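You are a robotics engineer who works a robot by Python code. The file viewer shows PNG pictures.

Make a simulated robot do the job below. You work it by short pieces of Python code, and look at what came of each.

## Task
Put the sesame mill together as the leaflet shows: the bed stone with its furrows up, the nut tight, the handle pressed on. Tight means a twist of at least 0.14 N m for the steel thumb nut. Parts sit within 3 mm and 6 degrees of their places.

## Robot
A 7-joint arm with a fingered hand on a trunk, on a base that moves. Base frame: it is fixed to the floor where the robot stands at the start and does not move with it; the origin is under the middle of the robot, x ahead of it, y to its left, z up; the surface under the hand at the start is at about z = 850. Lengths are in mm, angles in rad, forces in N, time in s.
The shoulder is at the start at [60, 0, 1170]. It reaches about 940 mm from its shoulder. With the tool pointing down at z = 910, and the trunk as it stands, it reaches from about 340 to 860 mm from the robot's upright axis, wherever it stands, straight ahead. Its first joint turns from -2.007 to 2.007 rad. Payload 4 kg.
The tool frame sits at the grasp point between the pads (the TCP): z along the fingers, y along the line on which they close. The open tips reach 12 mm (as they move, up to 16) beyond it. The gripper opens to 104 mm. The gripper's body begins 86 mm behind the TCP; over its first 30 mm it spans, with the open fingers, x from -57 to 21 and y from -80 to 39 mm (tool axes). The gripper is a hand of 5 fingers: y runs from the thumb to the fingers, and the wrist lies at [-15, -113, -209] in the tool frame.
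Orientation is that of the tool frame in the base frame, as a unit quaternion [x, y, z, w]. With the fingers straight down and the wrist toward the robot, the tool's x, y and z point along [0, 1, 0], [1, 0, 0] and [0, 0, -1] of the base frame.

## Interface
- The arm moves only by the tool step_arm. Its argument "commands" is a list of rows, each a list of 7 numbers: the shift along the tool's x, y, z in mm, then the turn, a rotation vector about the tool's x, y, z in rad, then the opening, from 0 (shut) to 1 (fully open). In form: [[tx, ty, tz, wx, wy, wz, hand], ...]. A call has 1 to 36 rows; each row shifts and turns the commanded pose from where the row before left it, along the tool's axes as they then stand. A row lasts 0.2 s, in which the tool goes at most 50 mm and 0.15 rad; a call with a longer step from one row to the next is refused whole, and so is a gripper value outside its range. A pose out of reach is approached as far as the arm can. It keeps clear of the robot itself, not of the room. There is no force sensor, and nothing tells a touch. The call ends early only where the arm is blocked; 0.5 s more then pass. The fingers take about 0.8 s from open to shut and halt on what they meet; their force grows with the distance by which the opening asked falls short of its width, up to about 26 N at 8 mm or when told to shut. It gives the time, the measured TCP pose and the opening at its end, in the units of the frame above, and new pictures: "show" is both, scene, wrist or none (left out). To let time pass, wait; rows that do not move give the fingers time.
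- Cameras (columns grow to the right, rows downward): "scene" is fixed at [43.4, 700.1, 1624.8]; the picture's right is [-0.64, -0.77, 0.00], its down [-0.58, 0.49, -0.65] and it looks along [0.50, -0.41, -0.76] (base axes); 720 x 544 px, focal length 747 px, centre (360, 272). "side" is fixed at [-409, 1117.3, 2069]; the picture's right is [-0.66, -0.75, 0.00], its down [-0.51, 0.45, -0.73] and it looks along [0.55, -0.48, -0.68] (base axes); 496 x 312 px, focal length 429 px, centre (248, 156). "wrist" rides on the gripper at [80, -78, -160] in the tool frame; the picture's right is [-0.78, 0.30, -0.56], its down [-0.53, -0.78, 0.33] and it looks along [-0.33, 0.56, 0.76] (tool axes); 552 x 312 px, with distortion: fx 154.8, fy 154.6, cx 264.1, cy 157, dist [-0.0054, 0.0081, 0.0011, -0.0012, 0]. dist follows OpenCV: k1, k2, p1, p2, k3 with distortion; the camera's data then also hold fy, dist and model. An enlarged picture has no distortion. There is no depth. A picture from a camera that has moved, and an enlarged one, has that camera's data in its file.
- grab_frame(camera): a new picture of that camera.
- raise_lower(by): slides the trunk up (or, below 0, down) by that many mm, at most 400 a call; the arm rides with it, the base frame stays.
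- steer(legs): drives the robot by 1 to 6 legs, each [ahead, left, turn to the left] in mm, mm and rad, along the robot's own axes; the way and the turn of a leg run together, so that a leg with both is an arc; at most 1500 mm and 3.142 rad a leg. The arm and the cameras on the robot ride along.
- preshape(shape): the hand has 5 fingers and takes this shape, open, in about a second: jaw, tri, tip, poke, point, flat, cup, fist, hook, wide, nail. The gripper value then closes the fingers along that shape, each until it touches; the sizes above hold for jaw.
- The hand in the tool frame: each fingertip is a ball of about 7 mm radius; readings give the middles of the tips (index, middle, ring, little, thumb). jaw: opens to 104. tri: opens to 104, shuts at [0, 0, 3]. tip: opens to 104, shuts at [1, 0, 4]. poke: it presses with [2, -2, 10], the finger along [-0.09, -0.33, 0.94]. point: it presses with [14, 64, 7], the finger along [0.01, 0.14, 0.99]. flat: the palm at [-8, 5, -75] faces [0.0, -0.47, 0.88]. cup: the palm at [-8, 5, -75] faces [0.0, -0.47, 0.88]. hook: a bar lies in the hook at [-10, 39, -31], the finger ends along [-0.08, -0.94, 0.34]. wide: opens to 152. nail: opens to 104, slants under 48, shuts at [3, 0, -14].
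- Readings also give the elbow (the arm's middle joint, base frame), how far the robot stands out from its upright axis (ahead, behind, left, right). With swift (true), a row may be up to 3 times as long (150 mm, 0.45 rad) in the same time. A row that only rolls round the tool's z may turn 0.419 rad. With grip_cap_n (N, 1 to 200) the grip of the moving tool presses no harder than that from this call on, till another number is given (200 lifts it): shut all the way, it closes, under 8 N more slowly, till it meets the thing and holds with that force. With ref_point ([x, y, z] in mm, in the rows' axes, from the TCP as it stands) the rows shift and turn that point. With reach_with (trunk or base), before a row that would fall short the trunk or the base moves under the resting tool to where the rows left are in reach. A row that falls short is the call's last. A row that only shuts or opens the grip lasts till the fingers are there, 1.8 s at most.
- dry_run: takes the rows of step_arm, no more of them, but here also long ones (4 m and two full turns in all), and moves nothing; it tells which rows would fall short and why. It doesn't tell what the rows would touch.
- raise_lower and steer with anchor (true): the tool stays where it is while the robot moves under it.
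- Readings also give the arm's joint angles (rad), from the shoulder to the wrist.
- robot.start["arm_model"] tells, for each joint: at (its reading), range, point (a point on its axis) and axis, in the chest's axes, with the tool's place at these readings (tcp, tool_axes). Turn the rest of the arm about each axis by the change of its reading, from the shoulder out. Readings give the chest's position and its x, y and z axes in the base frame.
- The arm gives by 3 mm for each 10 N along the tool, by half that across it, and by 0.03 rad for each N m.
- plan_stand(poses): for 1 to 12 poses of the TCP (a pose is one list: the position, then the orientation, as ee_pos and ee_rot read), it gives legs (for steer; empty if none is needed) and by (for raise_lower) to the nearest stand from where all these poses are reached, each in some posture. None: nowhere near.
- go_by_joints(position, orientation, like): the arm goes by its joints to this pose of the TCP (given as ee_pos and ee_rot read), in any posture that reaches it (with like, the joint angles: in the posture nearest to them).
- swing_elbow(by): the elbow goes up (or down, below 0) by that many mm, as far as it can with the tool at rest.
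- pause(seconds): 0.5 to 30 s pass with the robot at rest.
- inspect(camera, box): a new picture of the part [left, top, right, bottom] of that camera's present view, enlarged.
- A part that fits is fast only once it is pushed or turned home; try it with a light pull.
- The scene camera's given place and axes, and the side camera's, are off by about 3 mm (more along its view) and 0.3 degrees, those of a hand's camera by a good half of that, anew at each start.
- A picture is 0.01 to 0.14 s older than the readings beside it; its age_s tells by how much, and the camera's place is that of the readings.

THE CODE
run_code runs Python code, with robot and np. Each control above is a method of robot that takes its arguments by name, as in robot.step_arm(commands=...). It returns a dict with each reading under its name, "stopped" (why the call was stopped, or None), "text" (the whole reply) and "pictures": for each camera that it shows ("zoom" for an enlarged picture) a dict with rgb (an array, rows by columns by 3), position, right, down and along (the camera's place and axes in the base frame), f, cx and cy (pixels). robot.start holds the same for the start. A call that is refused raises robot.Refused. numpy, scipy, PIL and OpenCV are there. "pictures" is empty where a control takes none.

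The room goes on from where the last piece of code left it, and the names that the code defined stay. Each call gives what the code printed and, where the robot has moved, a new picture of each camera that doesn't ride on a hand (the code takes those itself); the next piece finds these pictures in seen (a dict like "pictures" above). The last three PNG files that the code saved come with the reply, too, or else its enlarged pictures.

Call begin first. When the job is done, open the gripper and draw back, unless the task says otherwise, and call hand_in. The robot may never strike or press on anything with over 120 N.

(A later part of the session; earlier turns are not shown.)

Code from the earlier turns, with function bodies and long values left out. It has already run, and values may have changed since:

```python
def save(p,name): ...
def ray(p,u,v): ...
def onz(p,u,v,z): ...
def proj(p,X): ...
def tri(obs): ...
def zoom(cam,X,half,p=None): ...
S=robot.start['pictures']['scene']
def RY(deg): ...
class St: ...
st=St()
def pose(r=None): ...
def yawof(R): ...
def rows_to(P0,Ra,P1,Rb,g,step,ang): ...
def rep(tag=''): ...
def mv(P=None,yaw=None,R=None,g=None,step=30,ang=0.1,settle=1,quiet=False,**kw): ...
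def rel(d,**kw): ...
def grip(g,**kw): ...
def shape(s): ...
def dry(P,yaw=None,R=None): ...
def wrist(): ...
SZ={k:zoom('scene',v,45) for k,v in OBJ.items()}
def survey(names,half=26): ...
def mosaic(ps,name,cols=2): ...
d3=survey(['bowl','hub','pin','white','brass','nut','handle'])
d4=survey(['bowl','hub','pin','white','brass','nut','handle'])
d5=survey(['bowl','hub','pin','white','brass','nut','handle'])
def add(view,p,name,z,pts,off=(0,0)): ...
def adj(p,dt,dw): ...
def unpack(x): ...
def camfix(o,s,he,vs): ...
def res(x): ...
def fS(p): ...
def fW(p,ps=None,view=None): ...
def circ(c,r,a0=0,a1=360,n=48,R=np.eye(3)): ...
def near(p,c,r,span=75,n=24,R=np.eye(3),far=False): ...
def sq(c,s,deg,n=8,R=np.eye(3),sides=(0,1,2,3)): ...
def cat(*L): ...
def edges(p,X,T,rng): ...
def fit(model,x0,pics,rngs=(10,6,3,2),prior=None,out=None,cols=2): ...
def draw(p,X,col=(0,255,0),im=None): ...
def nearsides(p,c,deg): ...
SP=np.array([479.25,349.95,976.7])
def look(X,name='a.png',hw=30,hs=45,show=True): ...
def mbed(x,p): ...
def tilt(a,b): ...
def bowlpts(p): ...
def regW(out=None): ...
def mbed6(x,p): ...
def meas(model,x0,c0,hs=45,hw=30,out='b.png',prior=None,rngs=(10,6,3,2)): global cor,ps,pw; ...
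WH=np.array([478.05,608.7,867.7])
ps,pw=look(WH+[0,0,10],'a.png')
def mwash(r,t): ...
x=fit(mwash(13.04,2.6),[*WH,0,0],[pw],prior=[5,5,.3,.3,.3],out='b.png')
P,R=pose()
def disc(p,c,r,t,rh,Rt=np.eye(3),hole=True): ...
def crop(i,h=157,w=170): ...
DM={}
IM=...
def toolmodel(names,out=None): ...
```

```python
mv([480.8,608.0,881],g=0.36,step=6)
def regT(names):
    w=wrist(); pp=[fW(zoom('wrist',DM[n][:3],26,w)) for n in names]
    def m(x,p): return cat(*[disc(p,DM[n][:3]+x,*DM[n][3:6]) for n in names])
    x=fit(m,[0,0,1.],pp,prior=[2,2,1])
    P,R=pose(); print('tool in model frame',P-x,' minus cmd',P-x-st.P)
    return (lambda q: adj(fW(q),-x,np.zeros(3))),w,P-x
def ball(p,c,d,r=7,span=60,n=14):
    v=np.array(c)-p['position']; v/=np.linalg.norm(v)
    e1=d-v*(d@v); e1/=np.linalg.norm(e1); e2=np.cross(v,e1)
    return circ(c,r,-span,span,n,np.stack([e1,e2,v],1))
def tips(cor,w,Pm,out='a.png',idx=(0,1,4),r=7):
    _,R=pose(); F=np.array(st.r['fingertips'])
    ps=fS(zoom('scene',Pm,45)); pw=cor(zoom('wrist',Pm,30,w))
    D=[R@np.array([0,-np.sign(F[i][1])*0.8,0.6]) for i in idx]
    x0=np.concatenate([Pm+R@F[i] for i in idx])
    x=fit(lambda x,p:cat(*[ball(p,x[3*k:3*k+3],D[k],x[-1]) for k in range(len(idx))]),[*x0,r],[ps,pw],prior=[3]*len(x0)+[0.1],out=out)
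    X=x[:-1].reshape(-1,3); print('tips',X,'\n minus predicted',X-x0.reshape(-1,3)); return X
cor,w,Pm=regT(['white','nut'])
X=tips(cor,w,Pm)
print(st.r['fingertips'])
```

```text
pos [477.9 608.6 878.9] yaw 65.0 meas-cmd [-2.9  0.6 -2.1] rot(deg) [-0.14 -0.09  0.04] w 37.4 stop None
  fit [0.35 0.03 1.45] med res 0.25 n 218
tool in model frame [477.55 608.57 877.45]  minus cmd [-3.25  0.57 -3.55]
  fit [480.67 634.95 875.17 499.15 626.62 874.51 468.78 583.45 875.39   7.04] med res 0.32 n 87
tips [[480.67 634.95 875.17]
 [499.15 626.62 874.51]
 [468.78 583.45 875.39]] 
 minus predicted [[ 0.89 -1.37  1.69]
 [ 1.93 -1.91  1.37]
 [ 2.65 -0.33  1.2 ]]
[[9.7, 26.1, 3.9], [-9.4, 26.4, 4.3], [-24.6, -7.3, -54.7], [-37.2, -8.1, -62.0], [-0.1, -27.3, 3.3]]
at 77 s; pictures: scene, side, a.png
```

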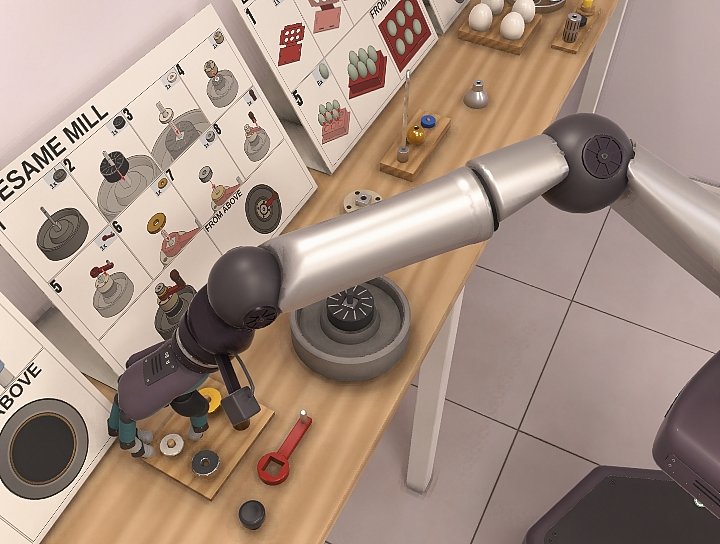

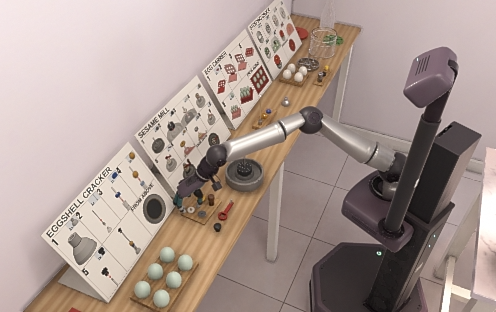

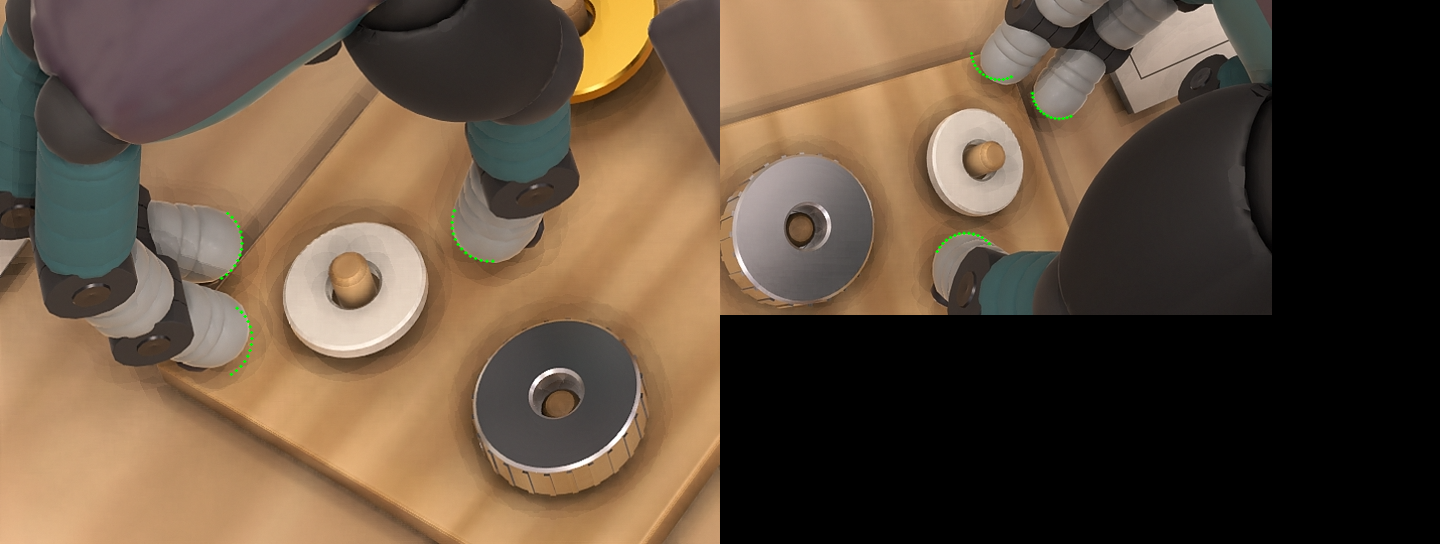

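```python
X=tips(cor,w,Pm+[2.2,-1.1,1.3])
Rz=st.R
for i in range(3): print(Rz.T@(X[i]-DM['white'][:3]))
```

```text
fit [483.4  634.18 874.26 499.17 626.59 874.49 468.85 583.51 875.43   7.01] med res 0.26 n 94
tips [[483.4  634.18 874.26]
 [499.17 626.59 874.49]
 [468.85 583.51 875.43]] 
 minus predicted [[ 1.42 -1.04 -0.53]
 [-0.26 -0.84  0.06]
 [ 0.52  0.84 -0.06]]
[ 5.87 25.4  -6.16]
[-11.63  25.18  -6.39]
[ -2.36 -26.68  -7.33]
at 77 s; pictures: a.png
```

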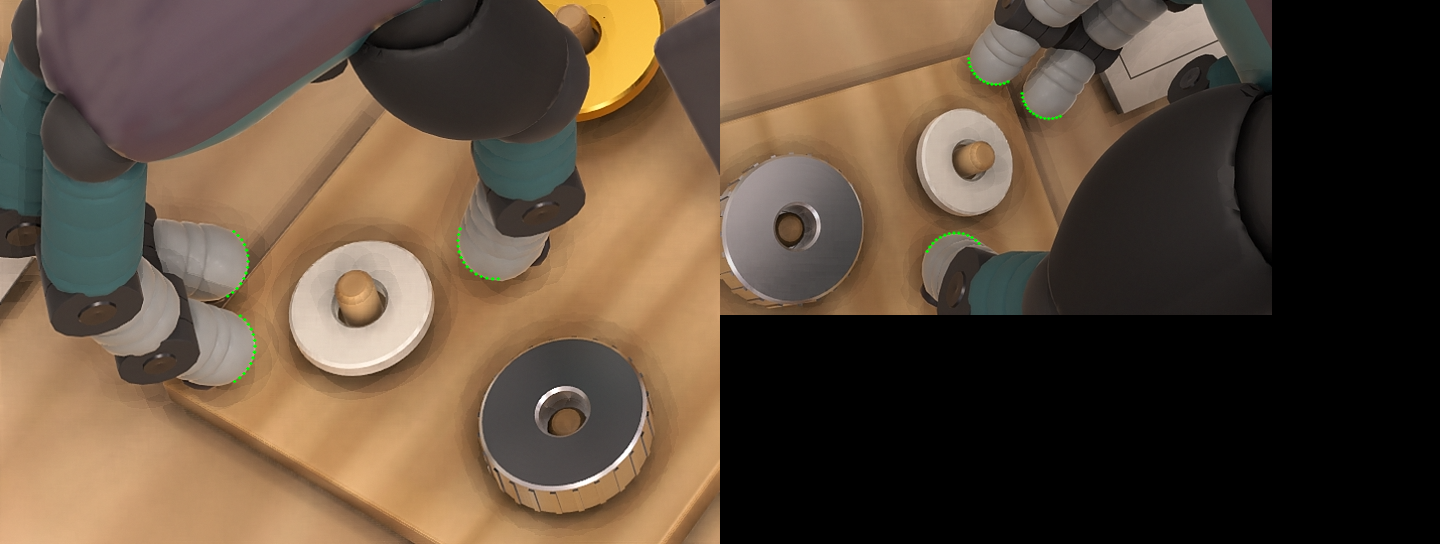

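```python
rel(st.R@[2.6,0.8,0])
rel([0,0,-8.5],step=3)
cor,w,Pm=regT(['white','nut'])
X=tips(cor,w,Pm+st.R@[-2.6,-0.3,-1.2])
for i in range(3): print(st.R.T@(X[i]-DM['white'][:3]))
```

```text
pos [477.  610.5 878.8] yaw 65.0 meas-cmd [-1.78  0.68 -2.2 ] rot(deg) [-0.14 -0.09  0.04] w 37.4 stop None
 pos [477.1 610.6 870.7] yaw 65.0 meas-cmd [-1.68  0.78 -1.8 ] rot(deg) [-0.14 -0.09  0.04] w 37.4 stop None
  fit [ 0.05 -0.3   0.33] med res 0.25 n 212
tool in model frame [477.05 610.9  870.37]  minus cmd [-1.73  1.07 -2.13]
  fit [482.24 636.59 865.12 498.04 628.98 865.24 467.65 585.82 866.21   7.  ] med res 0.24 n 94
tips [[482.24 636.59 865.12]
 [498.04 628.98 865.24]
 [467.65 585.82 866.21]] 
 minus predicted [[ 0.73 -0.68 -2.48]
 [-0.91 -0.51 -2.01]
 [-0.21  1.09 -2.1 ]]
[ 7.93 27.09  2.98]
[-9.61 26.87  2.86]
[ -0.3  -25.09   1.89]
at 78 s; pictures: scene, side, a.png
```

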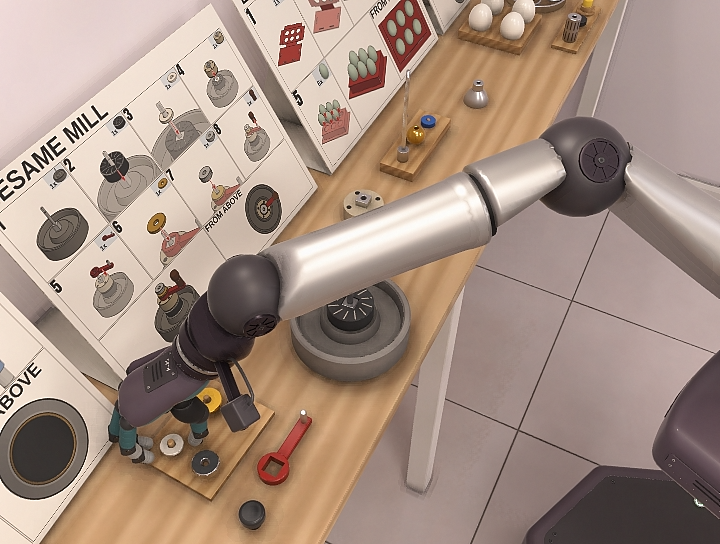

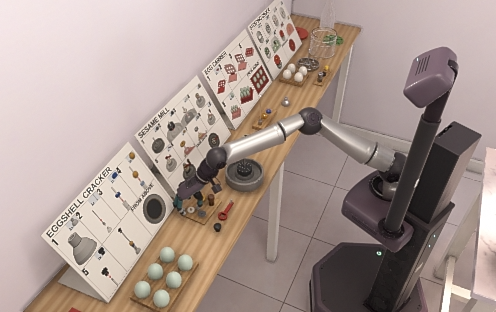

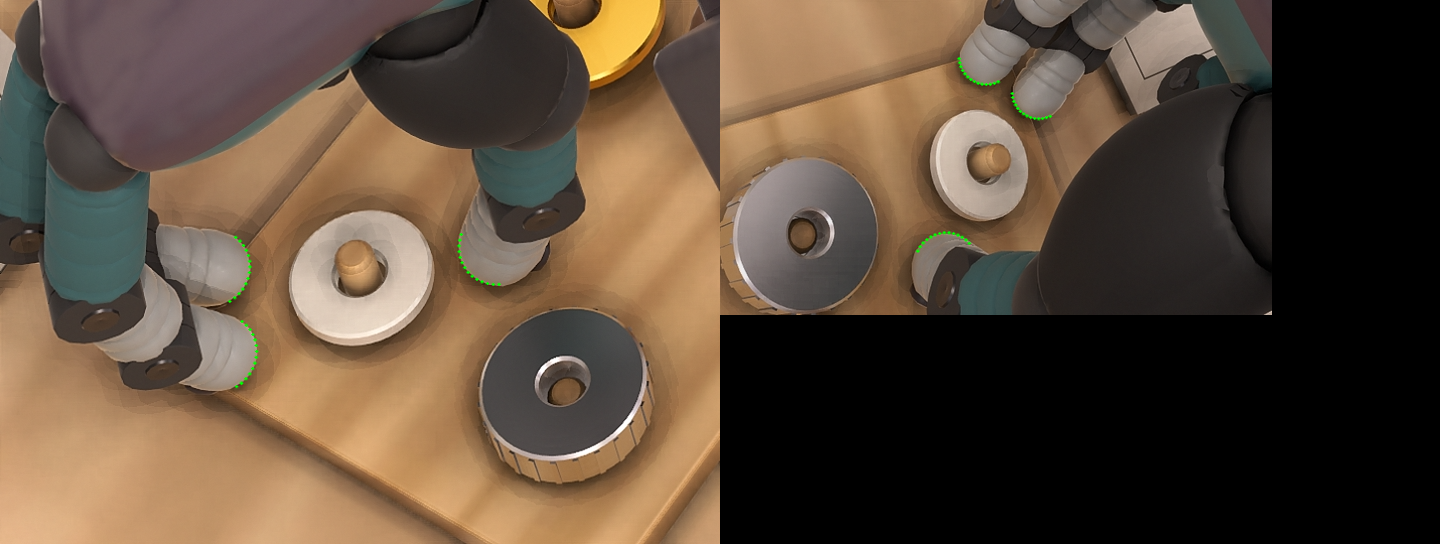

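```python
rel(st.R@[0.5,-0.3,-0.5])
grip(0.0,grip_cap_n=7)
ps,pw=look(DM['white'][:3],'a.png')
```

```text
pos [477.7 609.7 870. ] yaw 65.0 meas-cmd [-0.5  -0.06 -3.  ] rot(deg) [-0.14 -0.09  0.04] w 37.0 stop None
grip pos [477.6 609.6 870. ] yaw 65.0 meas-cmd [-0.6  -0.16 -3.  ] rot(deg) [-0.14 -0.09  0.04] w 19.8 stop None
   tips [9.2, 17.0, 3.6] [-9.5, 15.7, 3.7] [-0.5, -16.9, 2.8]
at 81 s; pictures: scene, side, a.png
```

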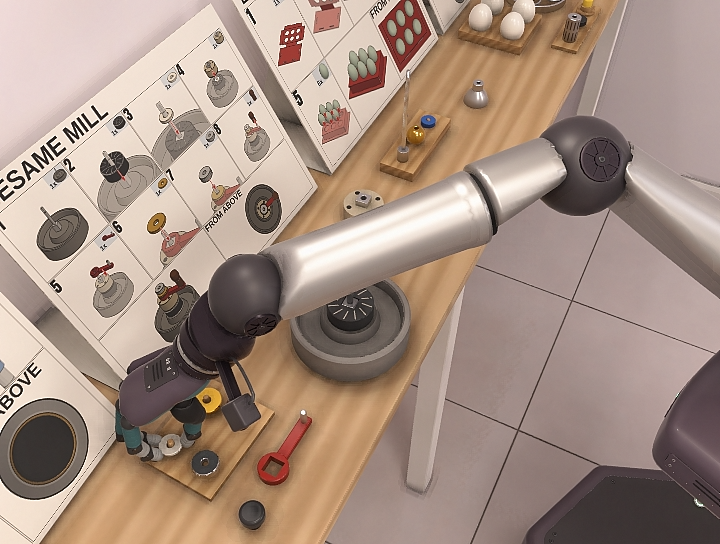

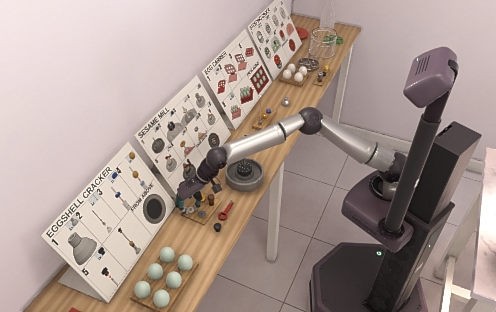

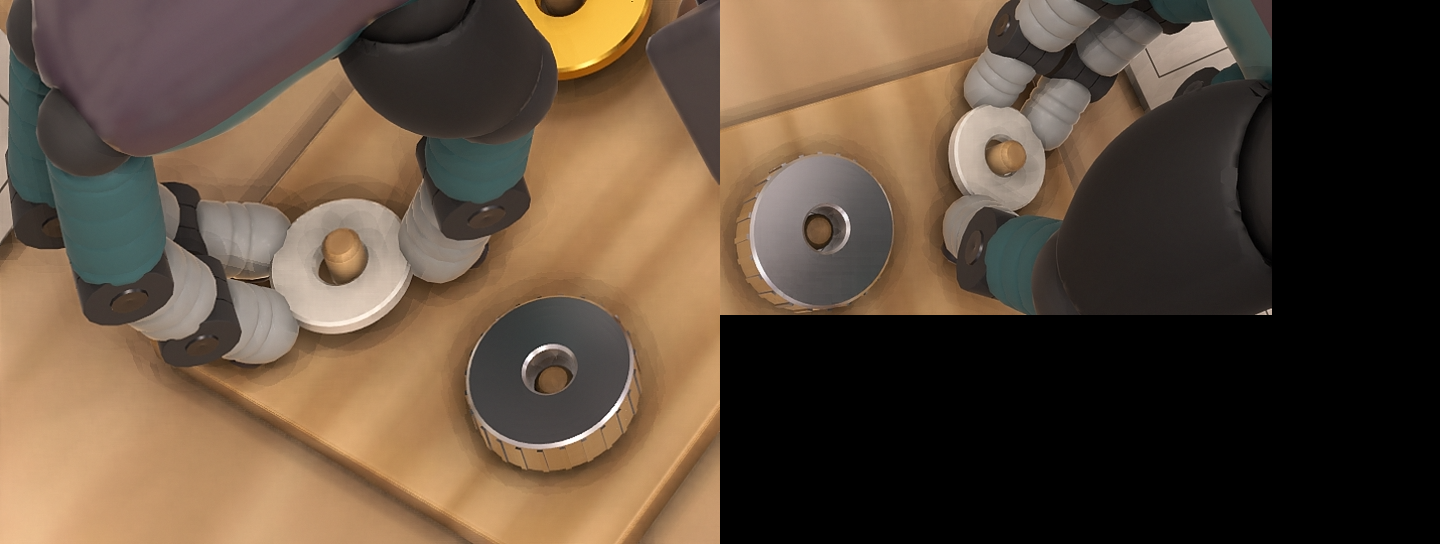

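```python
rel([0,0,16],step=3)
rel([0,0,24],step=8)
cor,w,Pm=regT(['nut'])
c0=Pm+st.R@[-2,1,1]
ps=fS(zoom('scene',c0,45)); pw=cor(zoom('wrist',c0,26,w))
def mdisc(nm):
    r,t,rh=DM[nm][3:6]
    def m(x,p):
        Rt=tilt(x[3],x[4]); c=np.array(x[:3])
        return cat(disc(p,c,r,t,rh,Rt),near(p,c+Rt@[0,0,-t],rh-0.3,span=50,n=8,R=Rt,far=True)) if t<5 else disc(p,c,r,t,rh,Rt)
    return m
x=fit(mdisc('white'),[*c0,0,0],[ps,pw],out='a.png',rngs=(14,8,4,2)); print(st.R.T@(x[:3]-Pm), st.r['fingertips'])
```

```text
pos [476.3 610.6 886. ] yaw 65.0 meas-cmd [-1.9   0.84 -3.  ] rot(deg) [-0.02 -0.11  0.04] w 19.8 stop None
 pos [477.  610.4 911.7] yaw 65.0 meas-cmd [-1.2   0.64 -1.3 ] rot(deg) [-0.14 -0.09  0.04] w 19.8 stop None
  fit [-0.44  0.71  4.51] med res 0.30 n 61
tool in model frame [477.44 609.69 907.19]  minus cmd [-0.76 -0.07 -5.81]
  fit [480.75 609.76 904.99  -1.52   0.45] med res 0.45 n 116
[-2.97  1.47  2.19] [[9.2, 17.0, 3.6], [-9.5, 15.7, 3.7], [-25.5, -5.1, -65.5], [-37.0, -4.6, -70.4], [-0.5, -16.9, 2.8]]
at 84 s; pictures: scene, side, a.png
```

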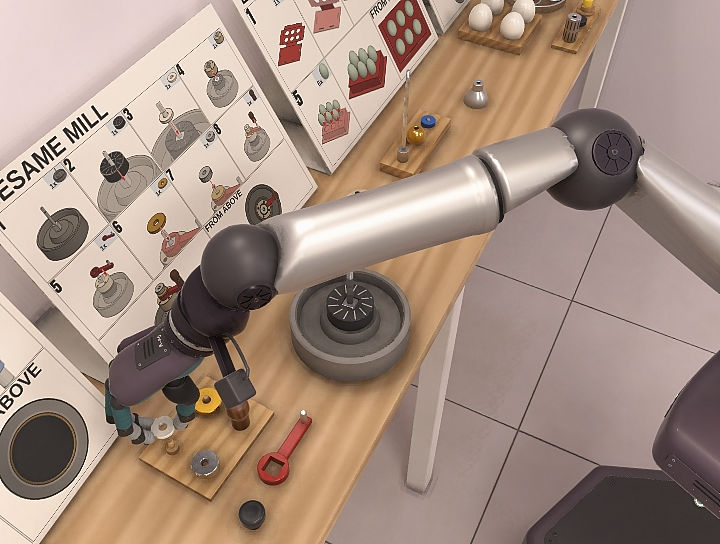

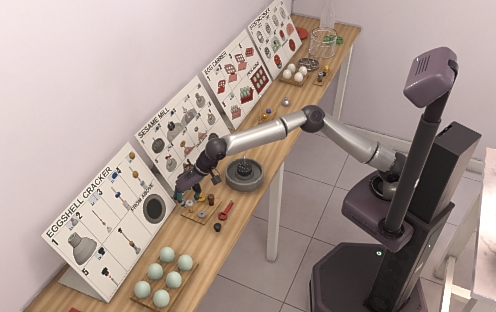

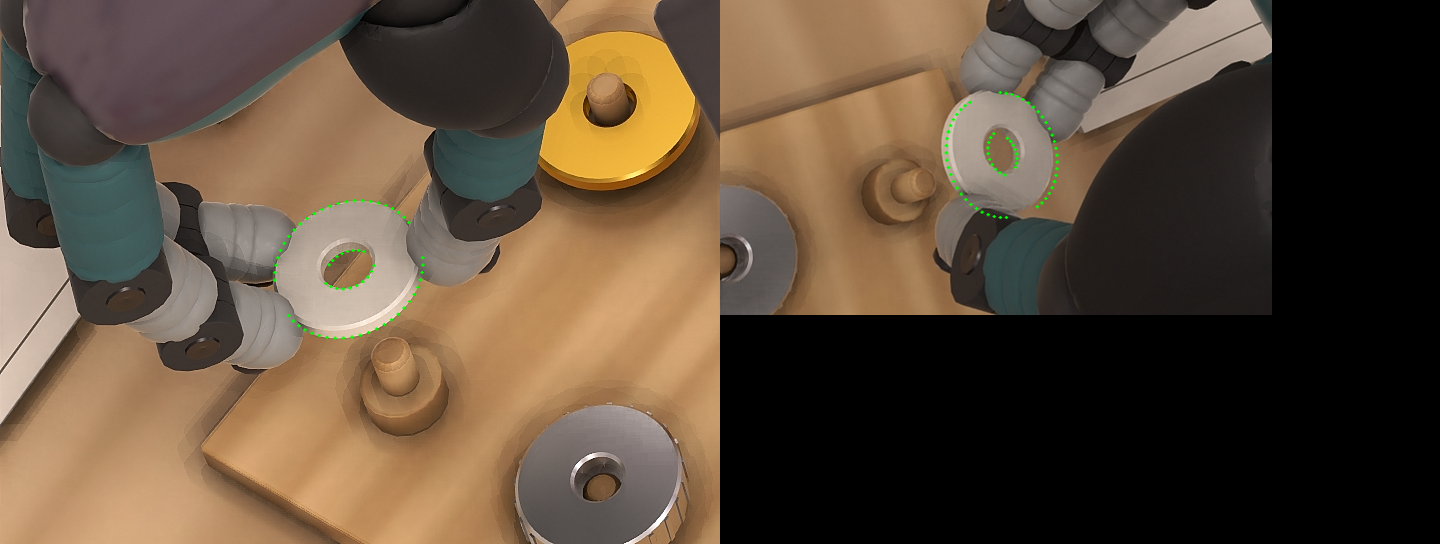

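```python
mv([478.2,609.8,1025],step=25)
mv([478.5,349.5,1025],step=25)
mv([478.5,349.5,992],step=8); print(st.r['joint angles'],st.r['elbow'])
x=meas(mdisc('white'),[*SP[:2],987,0,0],[*SP[:2],985],hw=26,rngs=(14,8,4,2))
```

```text
pos [ 475.5  612.6 1022.8] yaw 65.0 meas-cmd [-2.7  2.8 -2.2] rot(deg) [-0.02 -0.11  0.04] w 19.8 stop None
 pos [ 477.9  351.7 1022.7] yaw 65.0 meas-cmd [-0.6  2.2 -2.3] rot(deg) [-0.02 -0.11  0.04] w 17.4 stop None
 pos [476.9 350.2 991.4] yaw 65.0 meas-cmd [-1.6  0.7 -0.6] rot(deg) [-0.14 -0.09  0.04] w 17.8 stop None
[0.291, 0.717, 1.33, 1.56, -0.661, 0.777, -0.068] [279.4, -65.8, 1254.2]
  fit [1.12 1.35 0.31 0.13 0.17 0.  ] med res 0.22 n 132
  fit [479.07 349.91 987.43   0.62   0.3 ] med res 0.41 n 120
offset from spindle [-0.18 -0.04] z 987.4299622419556 in tool [-2.08  0.66  3.97]
at 89 s; pictures: scene, side, b.png
```

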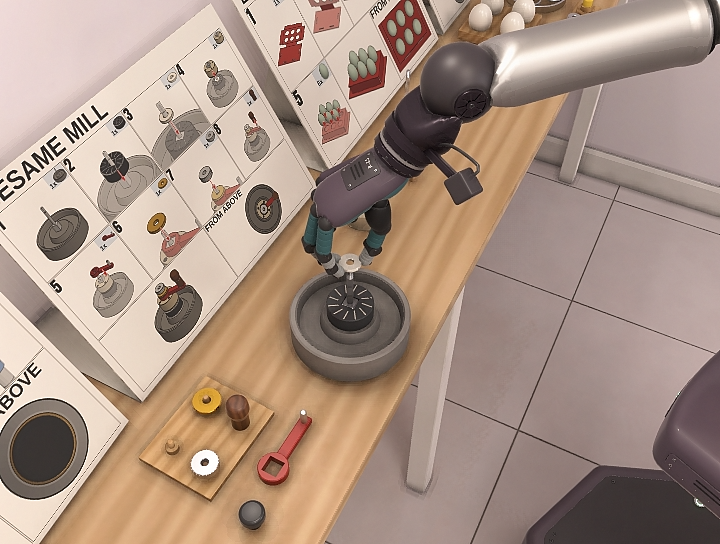

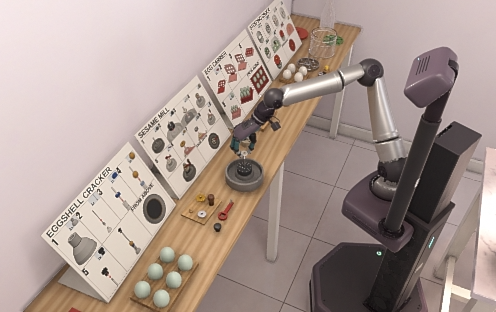

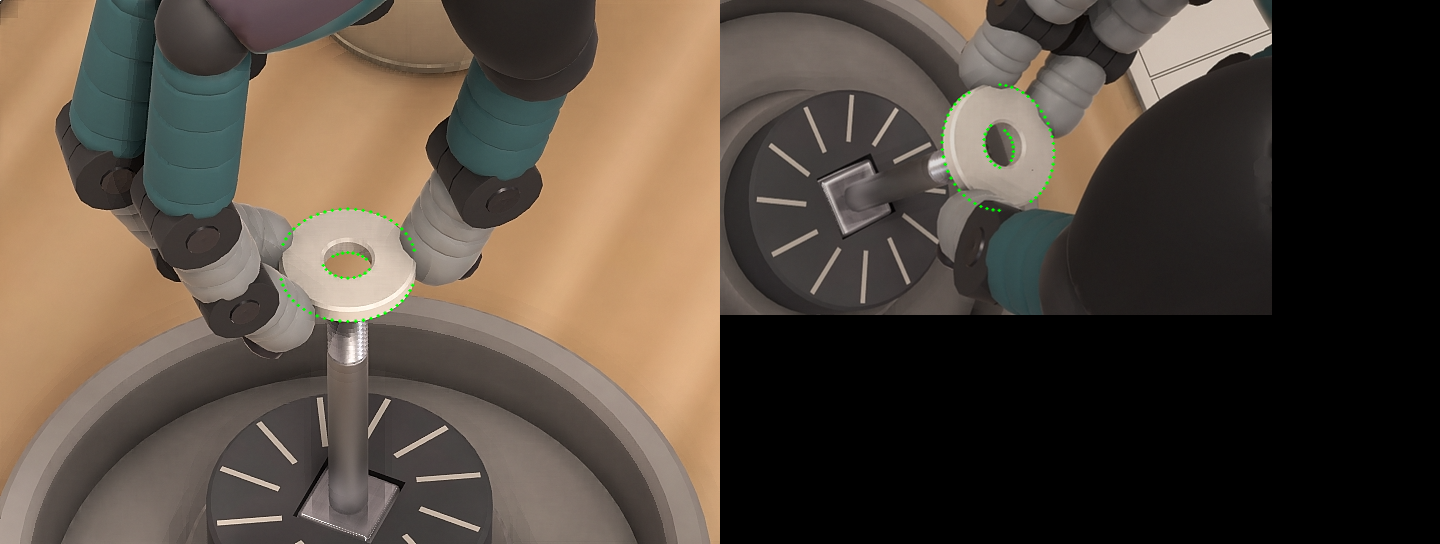

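```python
rel([0.15,0,-16],step=2)
x=meas(mdisc('white'),[*SP[:2],971.5,0,0],[*SP[:2],971],hw=26,rngs=(14,8,4,2))
```

```text
pos [476.7 351.1 974.6] yaw 65.0 meas-cmd [-1.95  1.6  -1.4 ] rot(deg) [-0.14 -0.09  0.04] w 19.2 stop None
  fit [0.51 1.59 1.98 0.26 0.07 0.  ] med res 0.18 n 139
  fit [478.84 350.15 970.96  -0.8    1.87] med res 0.27 n 122
offset from spindle [-0.41  0.2 ] z 970.9608475053047 in tool [-2.33  0.05  3.64]
at 92 s; pictures: scene, side, b.png
```

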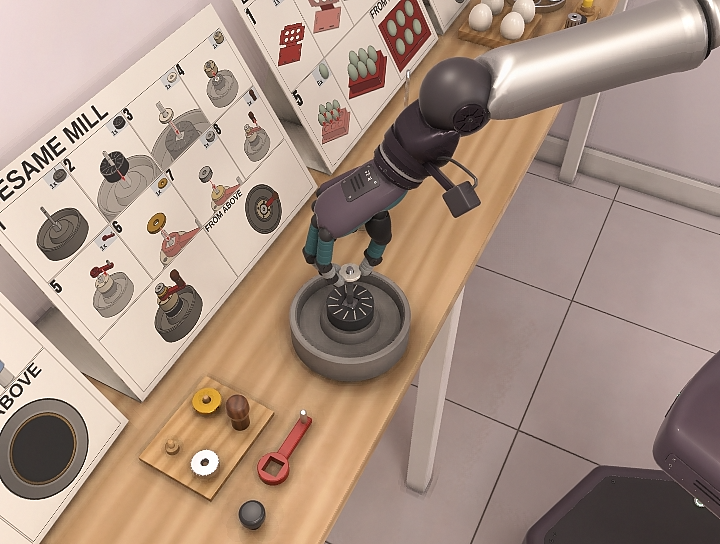

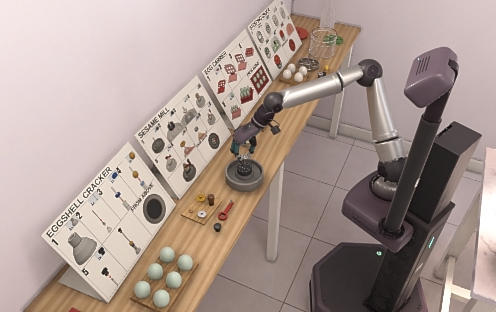

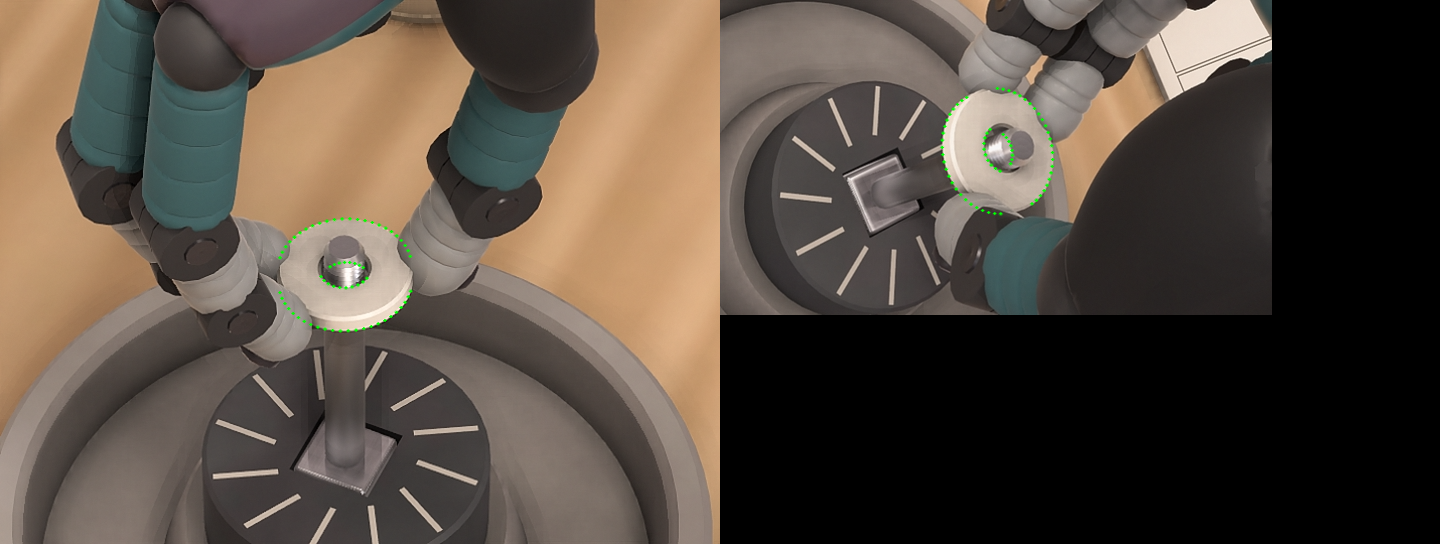

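```python
rel([0.3,-0.2,-45.5],step=4)
x=meas(mdisc('white'),[*SP[:2],925.5,0,0],[*SP[:2],925],hw=26,rngs=(14,8,4,2),out='a.png')
grip(0.42)
rel([0,0,90],step=12)
x=meas(mdisc('white'),[*SP[:2],917,0,0],[*SP[:2],925],hw=26,rngs=(14,8,4,2))
```

```text
pos [477.1 349.8 929.9] yaw 65.0 meas-cmd [-1.85  0.5  -0.6 ] rot(deg) [-0.14 -0.09  0.04] w 19.9 stop None
  fit [0.99 1.07 2.63 0.15 0.1  0.  ] med res 0.18 n 126
  fit [479.2  350.03 925.65  -0.95   0.58] med res 0.26 n 101
offset from spindle [-0.05  0.08] z 925.6513603871829 in tool [-1.8   1.1   4.25]
grip pos [477.  349.8 929.8] yaw 65.0 meas-cmd [-1.95  0.5  -0.7 ] rot(deg) [-0.14 -0.09  0.04] w 43.8 stop None
   tips [9.5, 29.2, 3.5] [-9.0, 29.2, 4.0] [0.4, -30.6, 3.0]
 pos [ 477.2  351.  1019. ] yaw 65.0 meas-cmd [-1.75  1.7  -1.5 ] rot(deg) [-0.02 -0.11  0.04] w 43.8 stop None
  fit [ 0.19 -0.02  0.75 -0.02  0.18  0.  ] med res 0.05 n 140
  fit [479.34 350.25 918.15   0.4   -0.16] med res 0.25 n 113
offset from spindle [0.09 0.3 ] z 918.1502241460113 in tool [ -2.06   0.18 100.85]
at 98 s; pictures: scene, side, a.png, b.png
```

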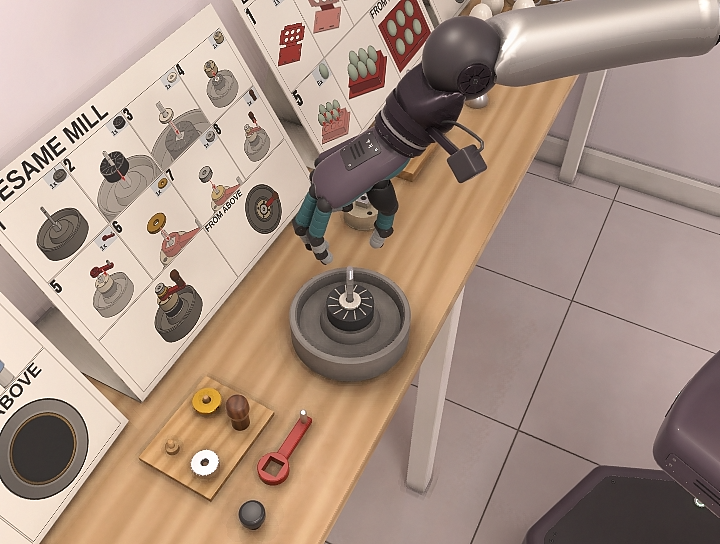

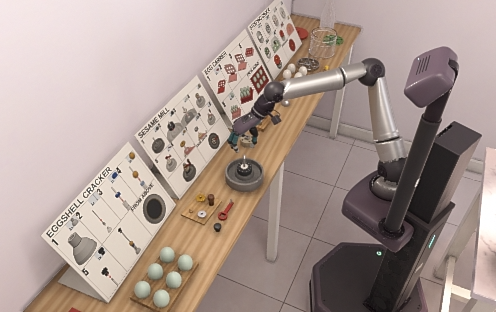

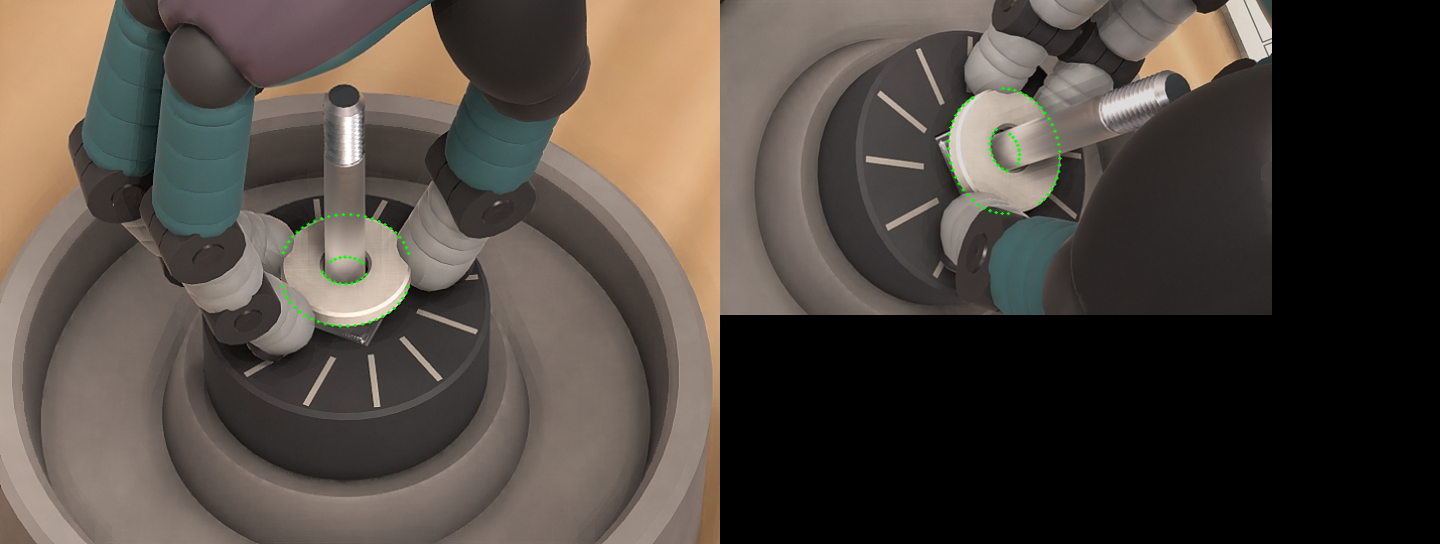

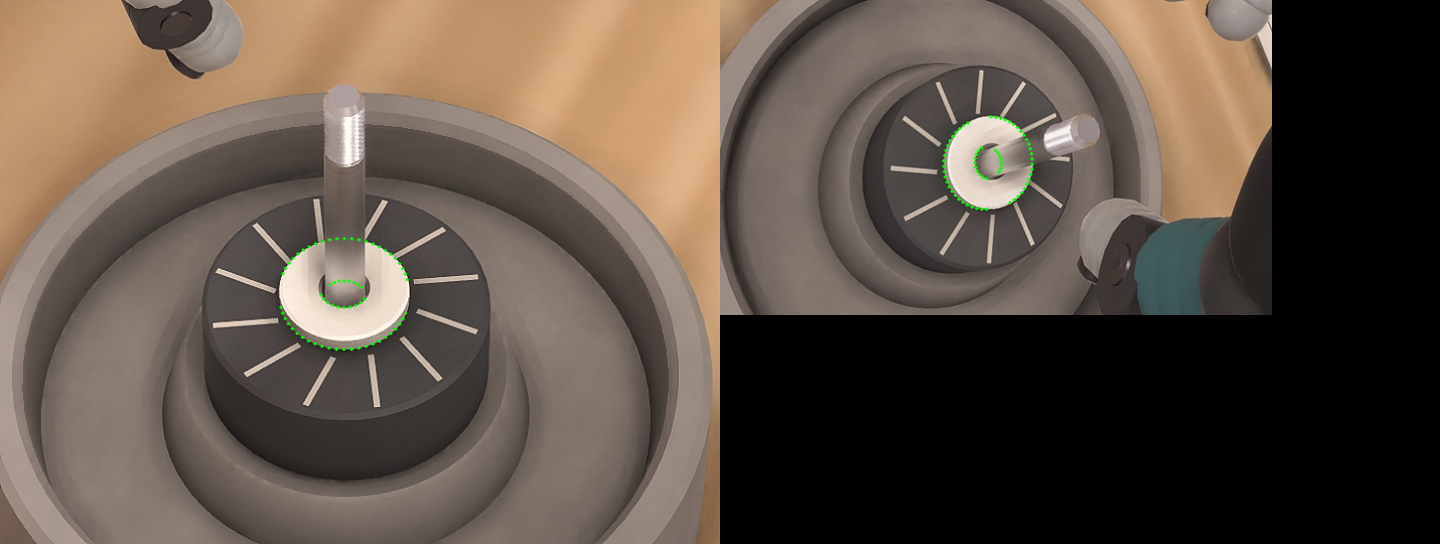

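```python
Sf=fS(S)
b=onz(Sf,403,160,868); print('rod base',b,'tray corners',onz(Sf,380,172,849),onz(Sf,413,181,849))
for z in (980,1000,1020): print(z,proj(Sf,[b[0],b[1],z]))
RN=np.array([631.3,200.8,874])
mv([560,280,1030],yaw=47,g=0.8)
mv([631.8,201.3,1000],yaw=47)
mv([631.8,201.3,915],step=15); print(st.r['joint angles'])
ps,pw=look(RN+[0,0,10],'a.png')
def mrun(x,p):
    Rt=tilt(x[4],x[5]); c=np.array(x[:3])
    return cat(circ(c,29.04,R=Rt),near(p,c+Rt@[0,0,-25.1],29.04,span=60,R=Rt),sq(c+Rt@[0,0,10.68],18.18,x[3],R=Rt),circ(c+Rt@[0,0,10.68],4.47,n=16,R=Rt))
x=fit(mrun,[631.3,200.8,875,28,0,0],[pw],prior=[3,3,2,3,.2,.2],out='b.png'); P,R=pose(); print(R.T@(x[:3]-P))
```

```text
rod base [669.89  89.12 868.  ] tray corners [687.4  119.96 849.  ] [639.77  94.39 849.  ]
980 [[406.8   99.69]]
1000 [[407.56  87.89]]
1020 [[408.33  75.74]]
 pos [ 558.   282.2 1027.8] yaw 47.2 meas-cmd [-2.   2.2 -2.2] rot(deg) [ 0.06 -0.15  0.18] w 83.0 stop None
 pos [630.1 202.5 998.1] yaw 47.2 meas-cmd [-1.7  1.2 -1.9] rot(deg) [0.   0.   0.18] w 83.0 stop None
 pos [629.3 202.1 913. ] yaw 47.1 meas-cmd [-2.5  0.8 -2. ] rot(deg) [0.   0.   0.08] w 83.0 stop None
[0.45, 0.915, 1.148, 1.422, -0.759, 0.691, -0.129]
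  fit [631.   202.01 876.89  28.11   0.14   0.11] med res 0.21 n 126
[-1.31  1.09 36.11]
at 103 s; pictures: scene, side, a.png, b.png
```

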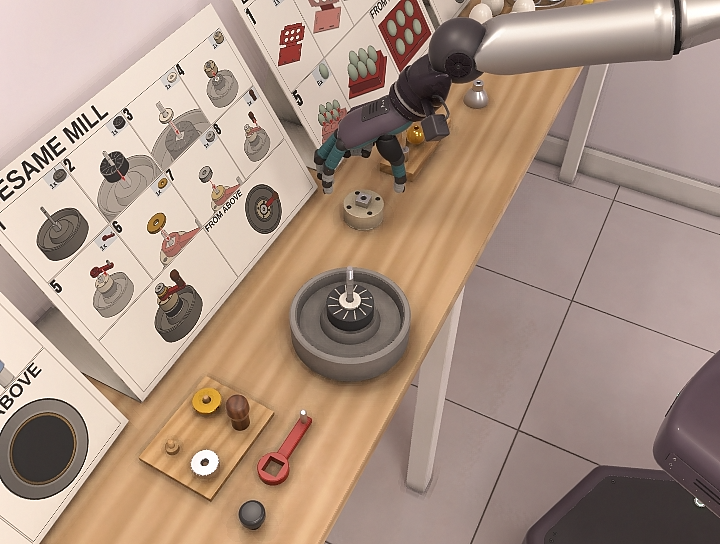

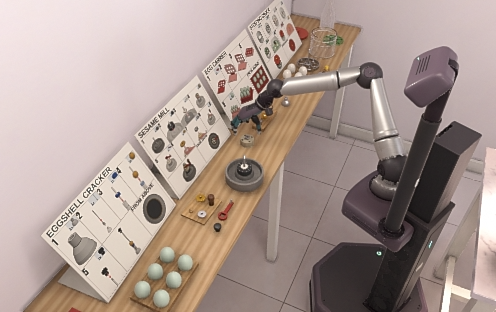

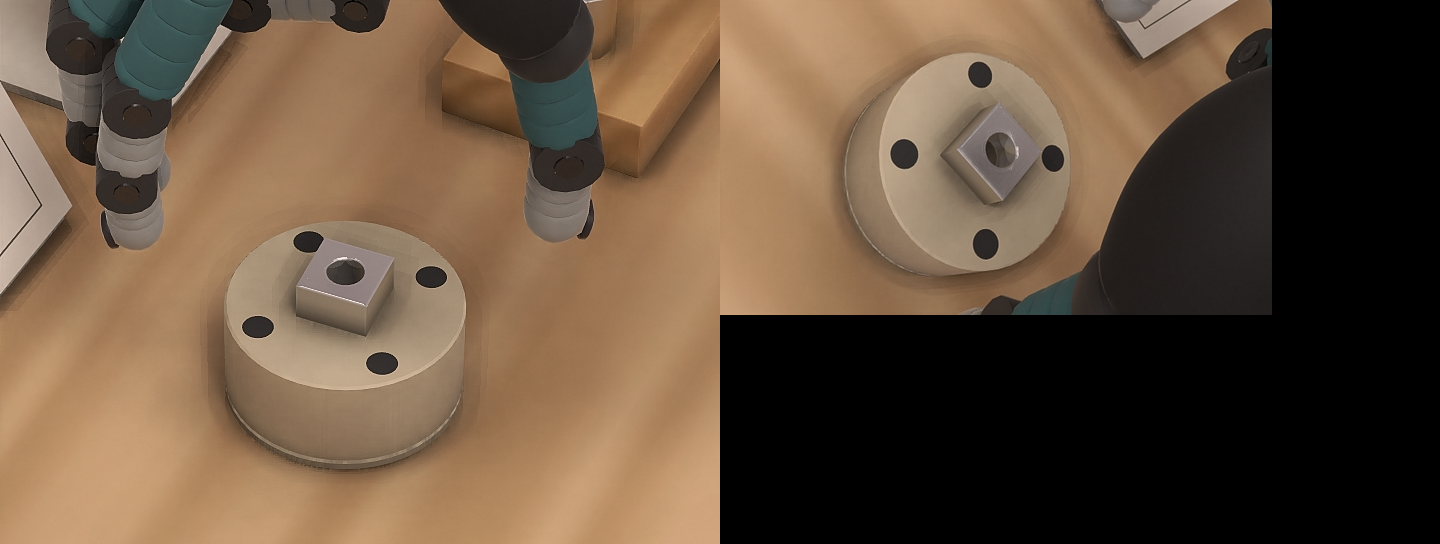

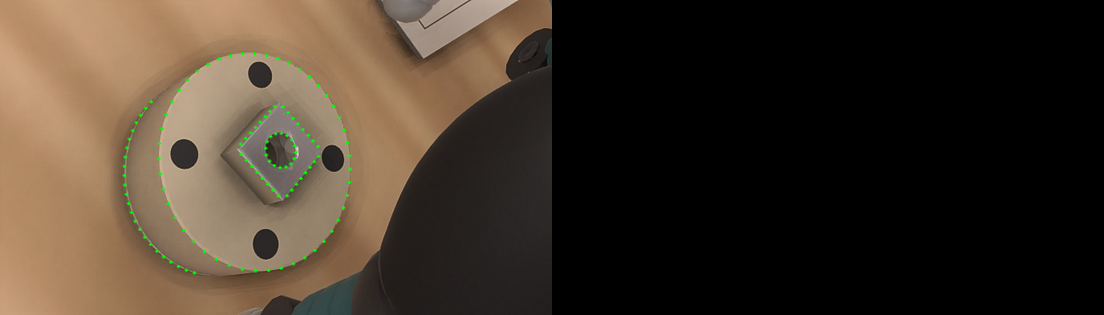

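```python
rel(st.R@[0.3,2.2,0])
rel([0,0,-43],step=8)
grip(0.0,grip_cap_n=20)
look(RN,'a.png')
rel([0,0,30],step=6)
ps,pw=look(RN+[0,0,30],'b.png'); print(st.r['fingertips'])
```

```text
pos [631.3 203.1 912.4] yaw 47.1 meas-cmd [-1.78 -0.01 -2.6 ] rot(deg) [0.   0.   0.08] w 83.0 stop None
 pos [631.3 205.4 868. ] yaw 47.1 meas-cmd [-1.78  2.29 -4.  ] rot(deg) [0.   0.   0.08] w 83.0 stop None
grip pos [631.1 205.2 867.5] yaw 47.1 meas-cmd [-1.98  2.09 -4.5 ] rot(deg) [0.   0.   0.08] w 49.2 stop None
   tips [8.7, 29.2, 3.3] [-8.3, 30.4, 3.9] [-0.9, -35.8, 2.7]
 pos [631.5 204.5 897.7] yaw 47.1 meas-cmd [-1.58  1.39 -4.3 ] rot(deg) [-0.04 -0.11  0.08] w 46.6 stop None
[[8.7, 29.2, 3.3], [-8.7, 29.7, 4.2], [-25.2, -4.3, -65.6], [-37.1, -6.7, -70.2], [-0.9, -35.8, 2.7]]
at 108 s; pictures: scene, side, a.png, b.png
```

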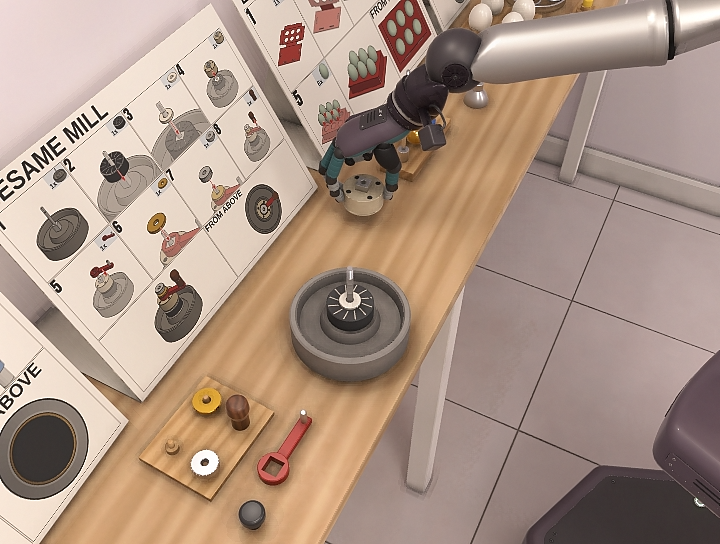

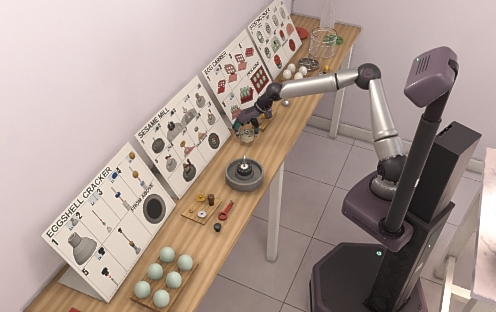

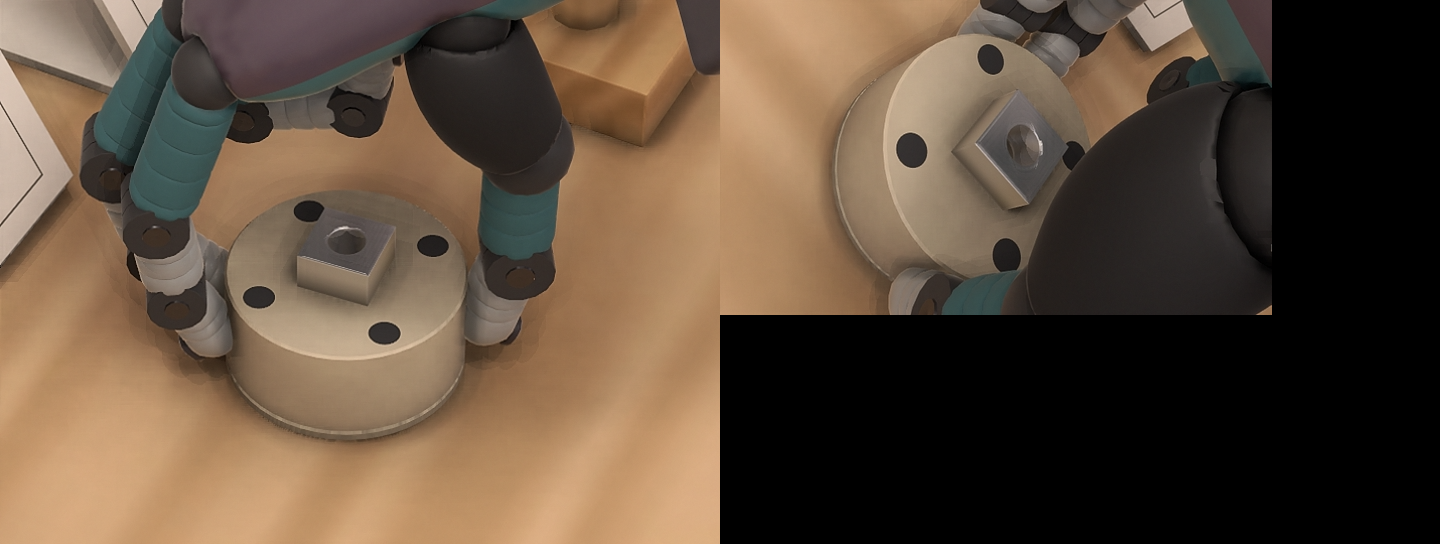

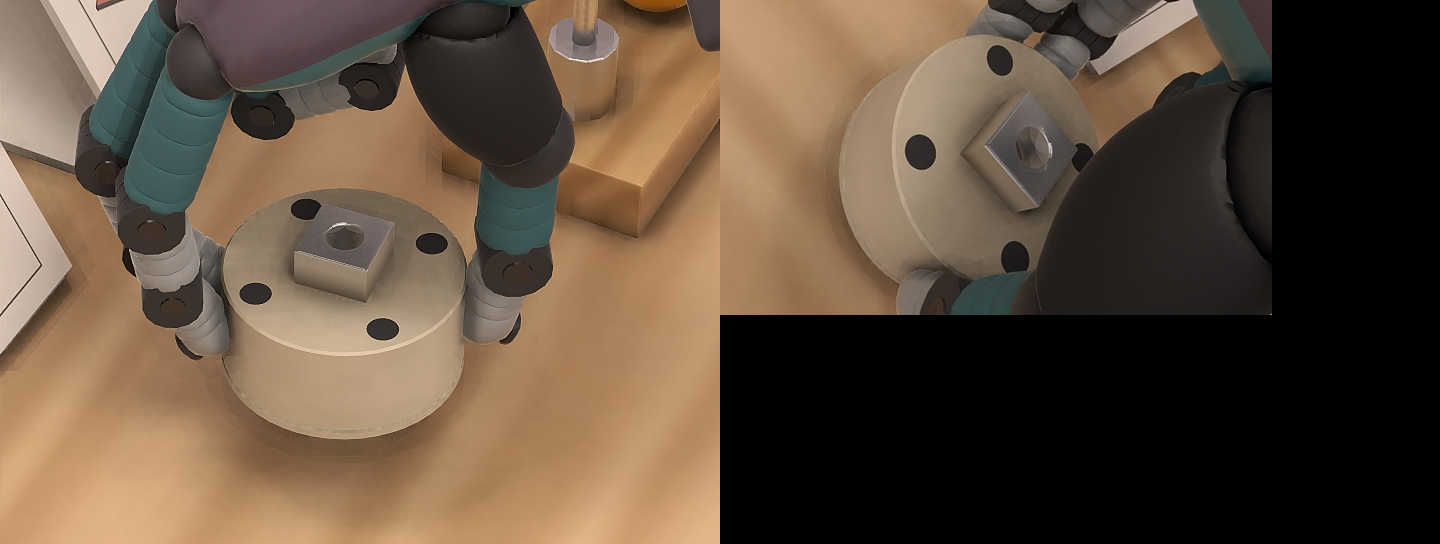

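```python
mv([620,215,1035],step=25)
mv([479.8,350.3,1035],yaw=45.2,step=25)
mv([479.8,350.3,1006],step=8)
def mrun(x,p):
    Rt=tilt(x[4],x[5]); c=np.array(x[:3])
    return cat(circ(c,29.04,R=Rt),near(p,c+Rt@[0,0,-x[6]],29.04,span=60,R=Rt),sq(c+Rt@[0,0,10.68],18.18,x[3],R=Rt),circ(c+Rt@[0,0,10.68],4.47,n=16,R=Rt))
def mr(z):
    x=meas(mrun,[*SP[:2],z,26,0,0,26.5],[*SP[:2],z-3],hw=34,rngs=(14,8,4,2))
    Rt=tilt(x[4],x[5]); print('bottom centre offset',(x[:3]+Rt@[0,0,-26.5])-[*SP[:2],0]); return x
x=mr(1010)
```

```text
pos [ 618.1  217.2 1031.8] yaw 47.1 meas-cmd [-1.9  2.2 -3.2] rot(deg) [ 0.11 -0.04  0.08] w 46.2 stop None
 pos [ 478.4  350.8 1031.6] yaw 45.6 meas-cmd [-1.4  0.5 -3.4] rot(deg) [-0.15 -0.06  0.39] w 46.2 stop None
 pos [ 478.5  351.6 1004. ] yaw 45.2 meas-cmd [-1.3  1.3 -2. ] rot(deg) [-0.32  0.13 -0.02] w 46.5 stop None
  fit [-0.65  0.3  -0.16  0.15  0.38 -0.  ] med res 0.23 n 127
  fit [ 478.34  347.96 1009.44   26.33    0.58    0.6    26.76] med res 0.23 n 220
offset from spindle [-0.91 -1.99] z 1009.4357481286753 in tool [-2.46 -2.72 -5.42]
bottom centre offset [ -1.19  -1.72 982.94]
at 113 s; pictures: scene, side, b.png
```

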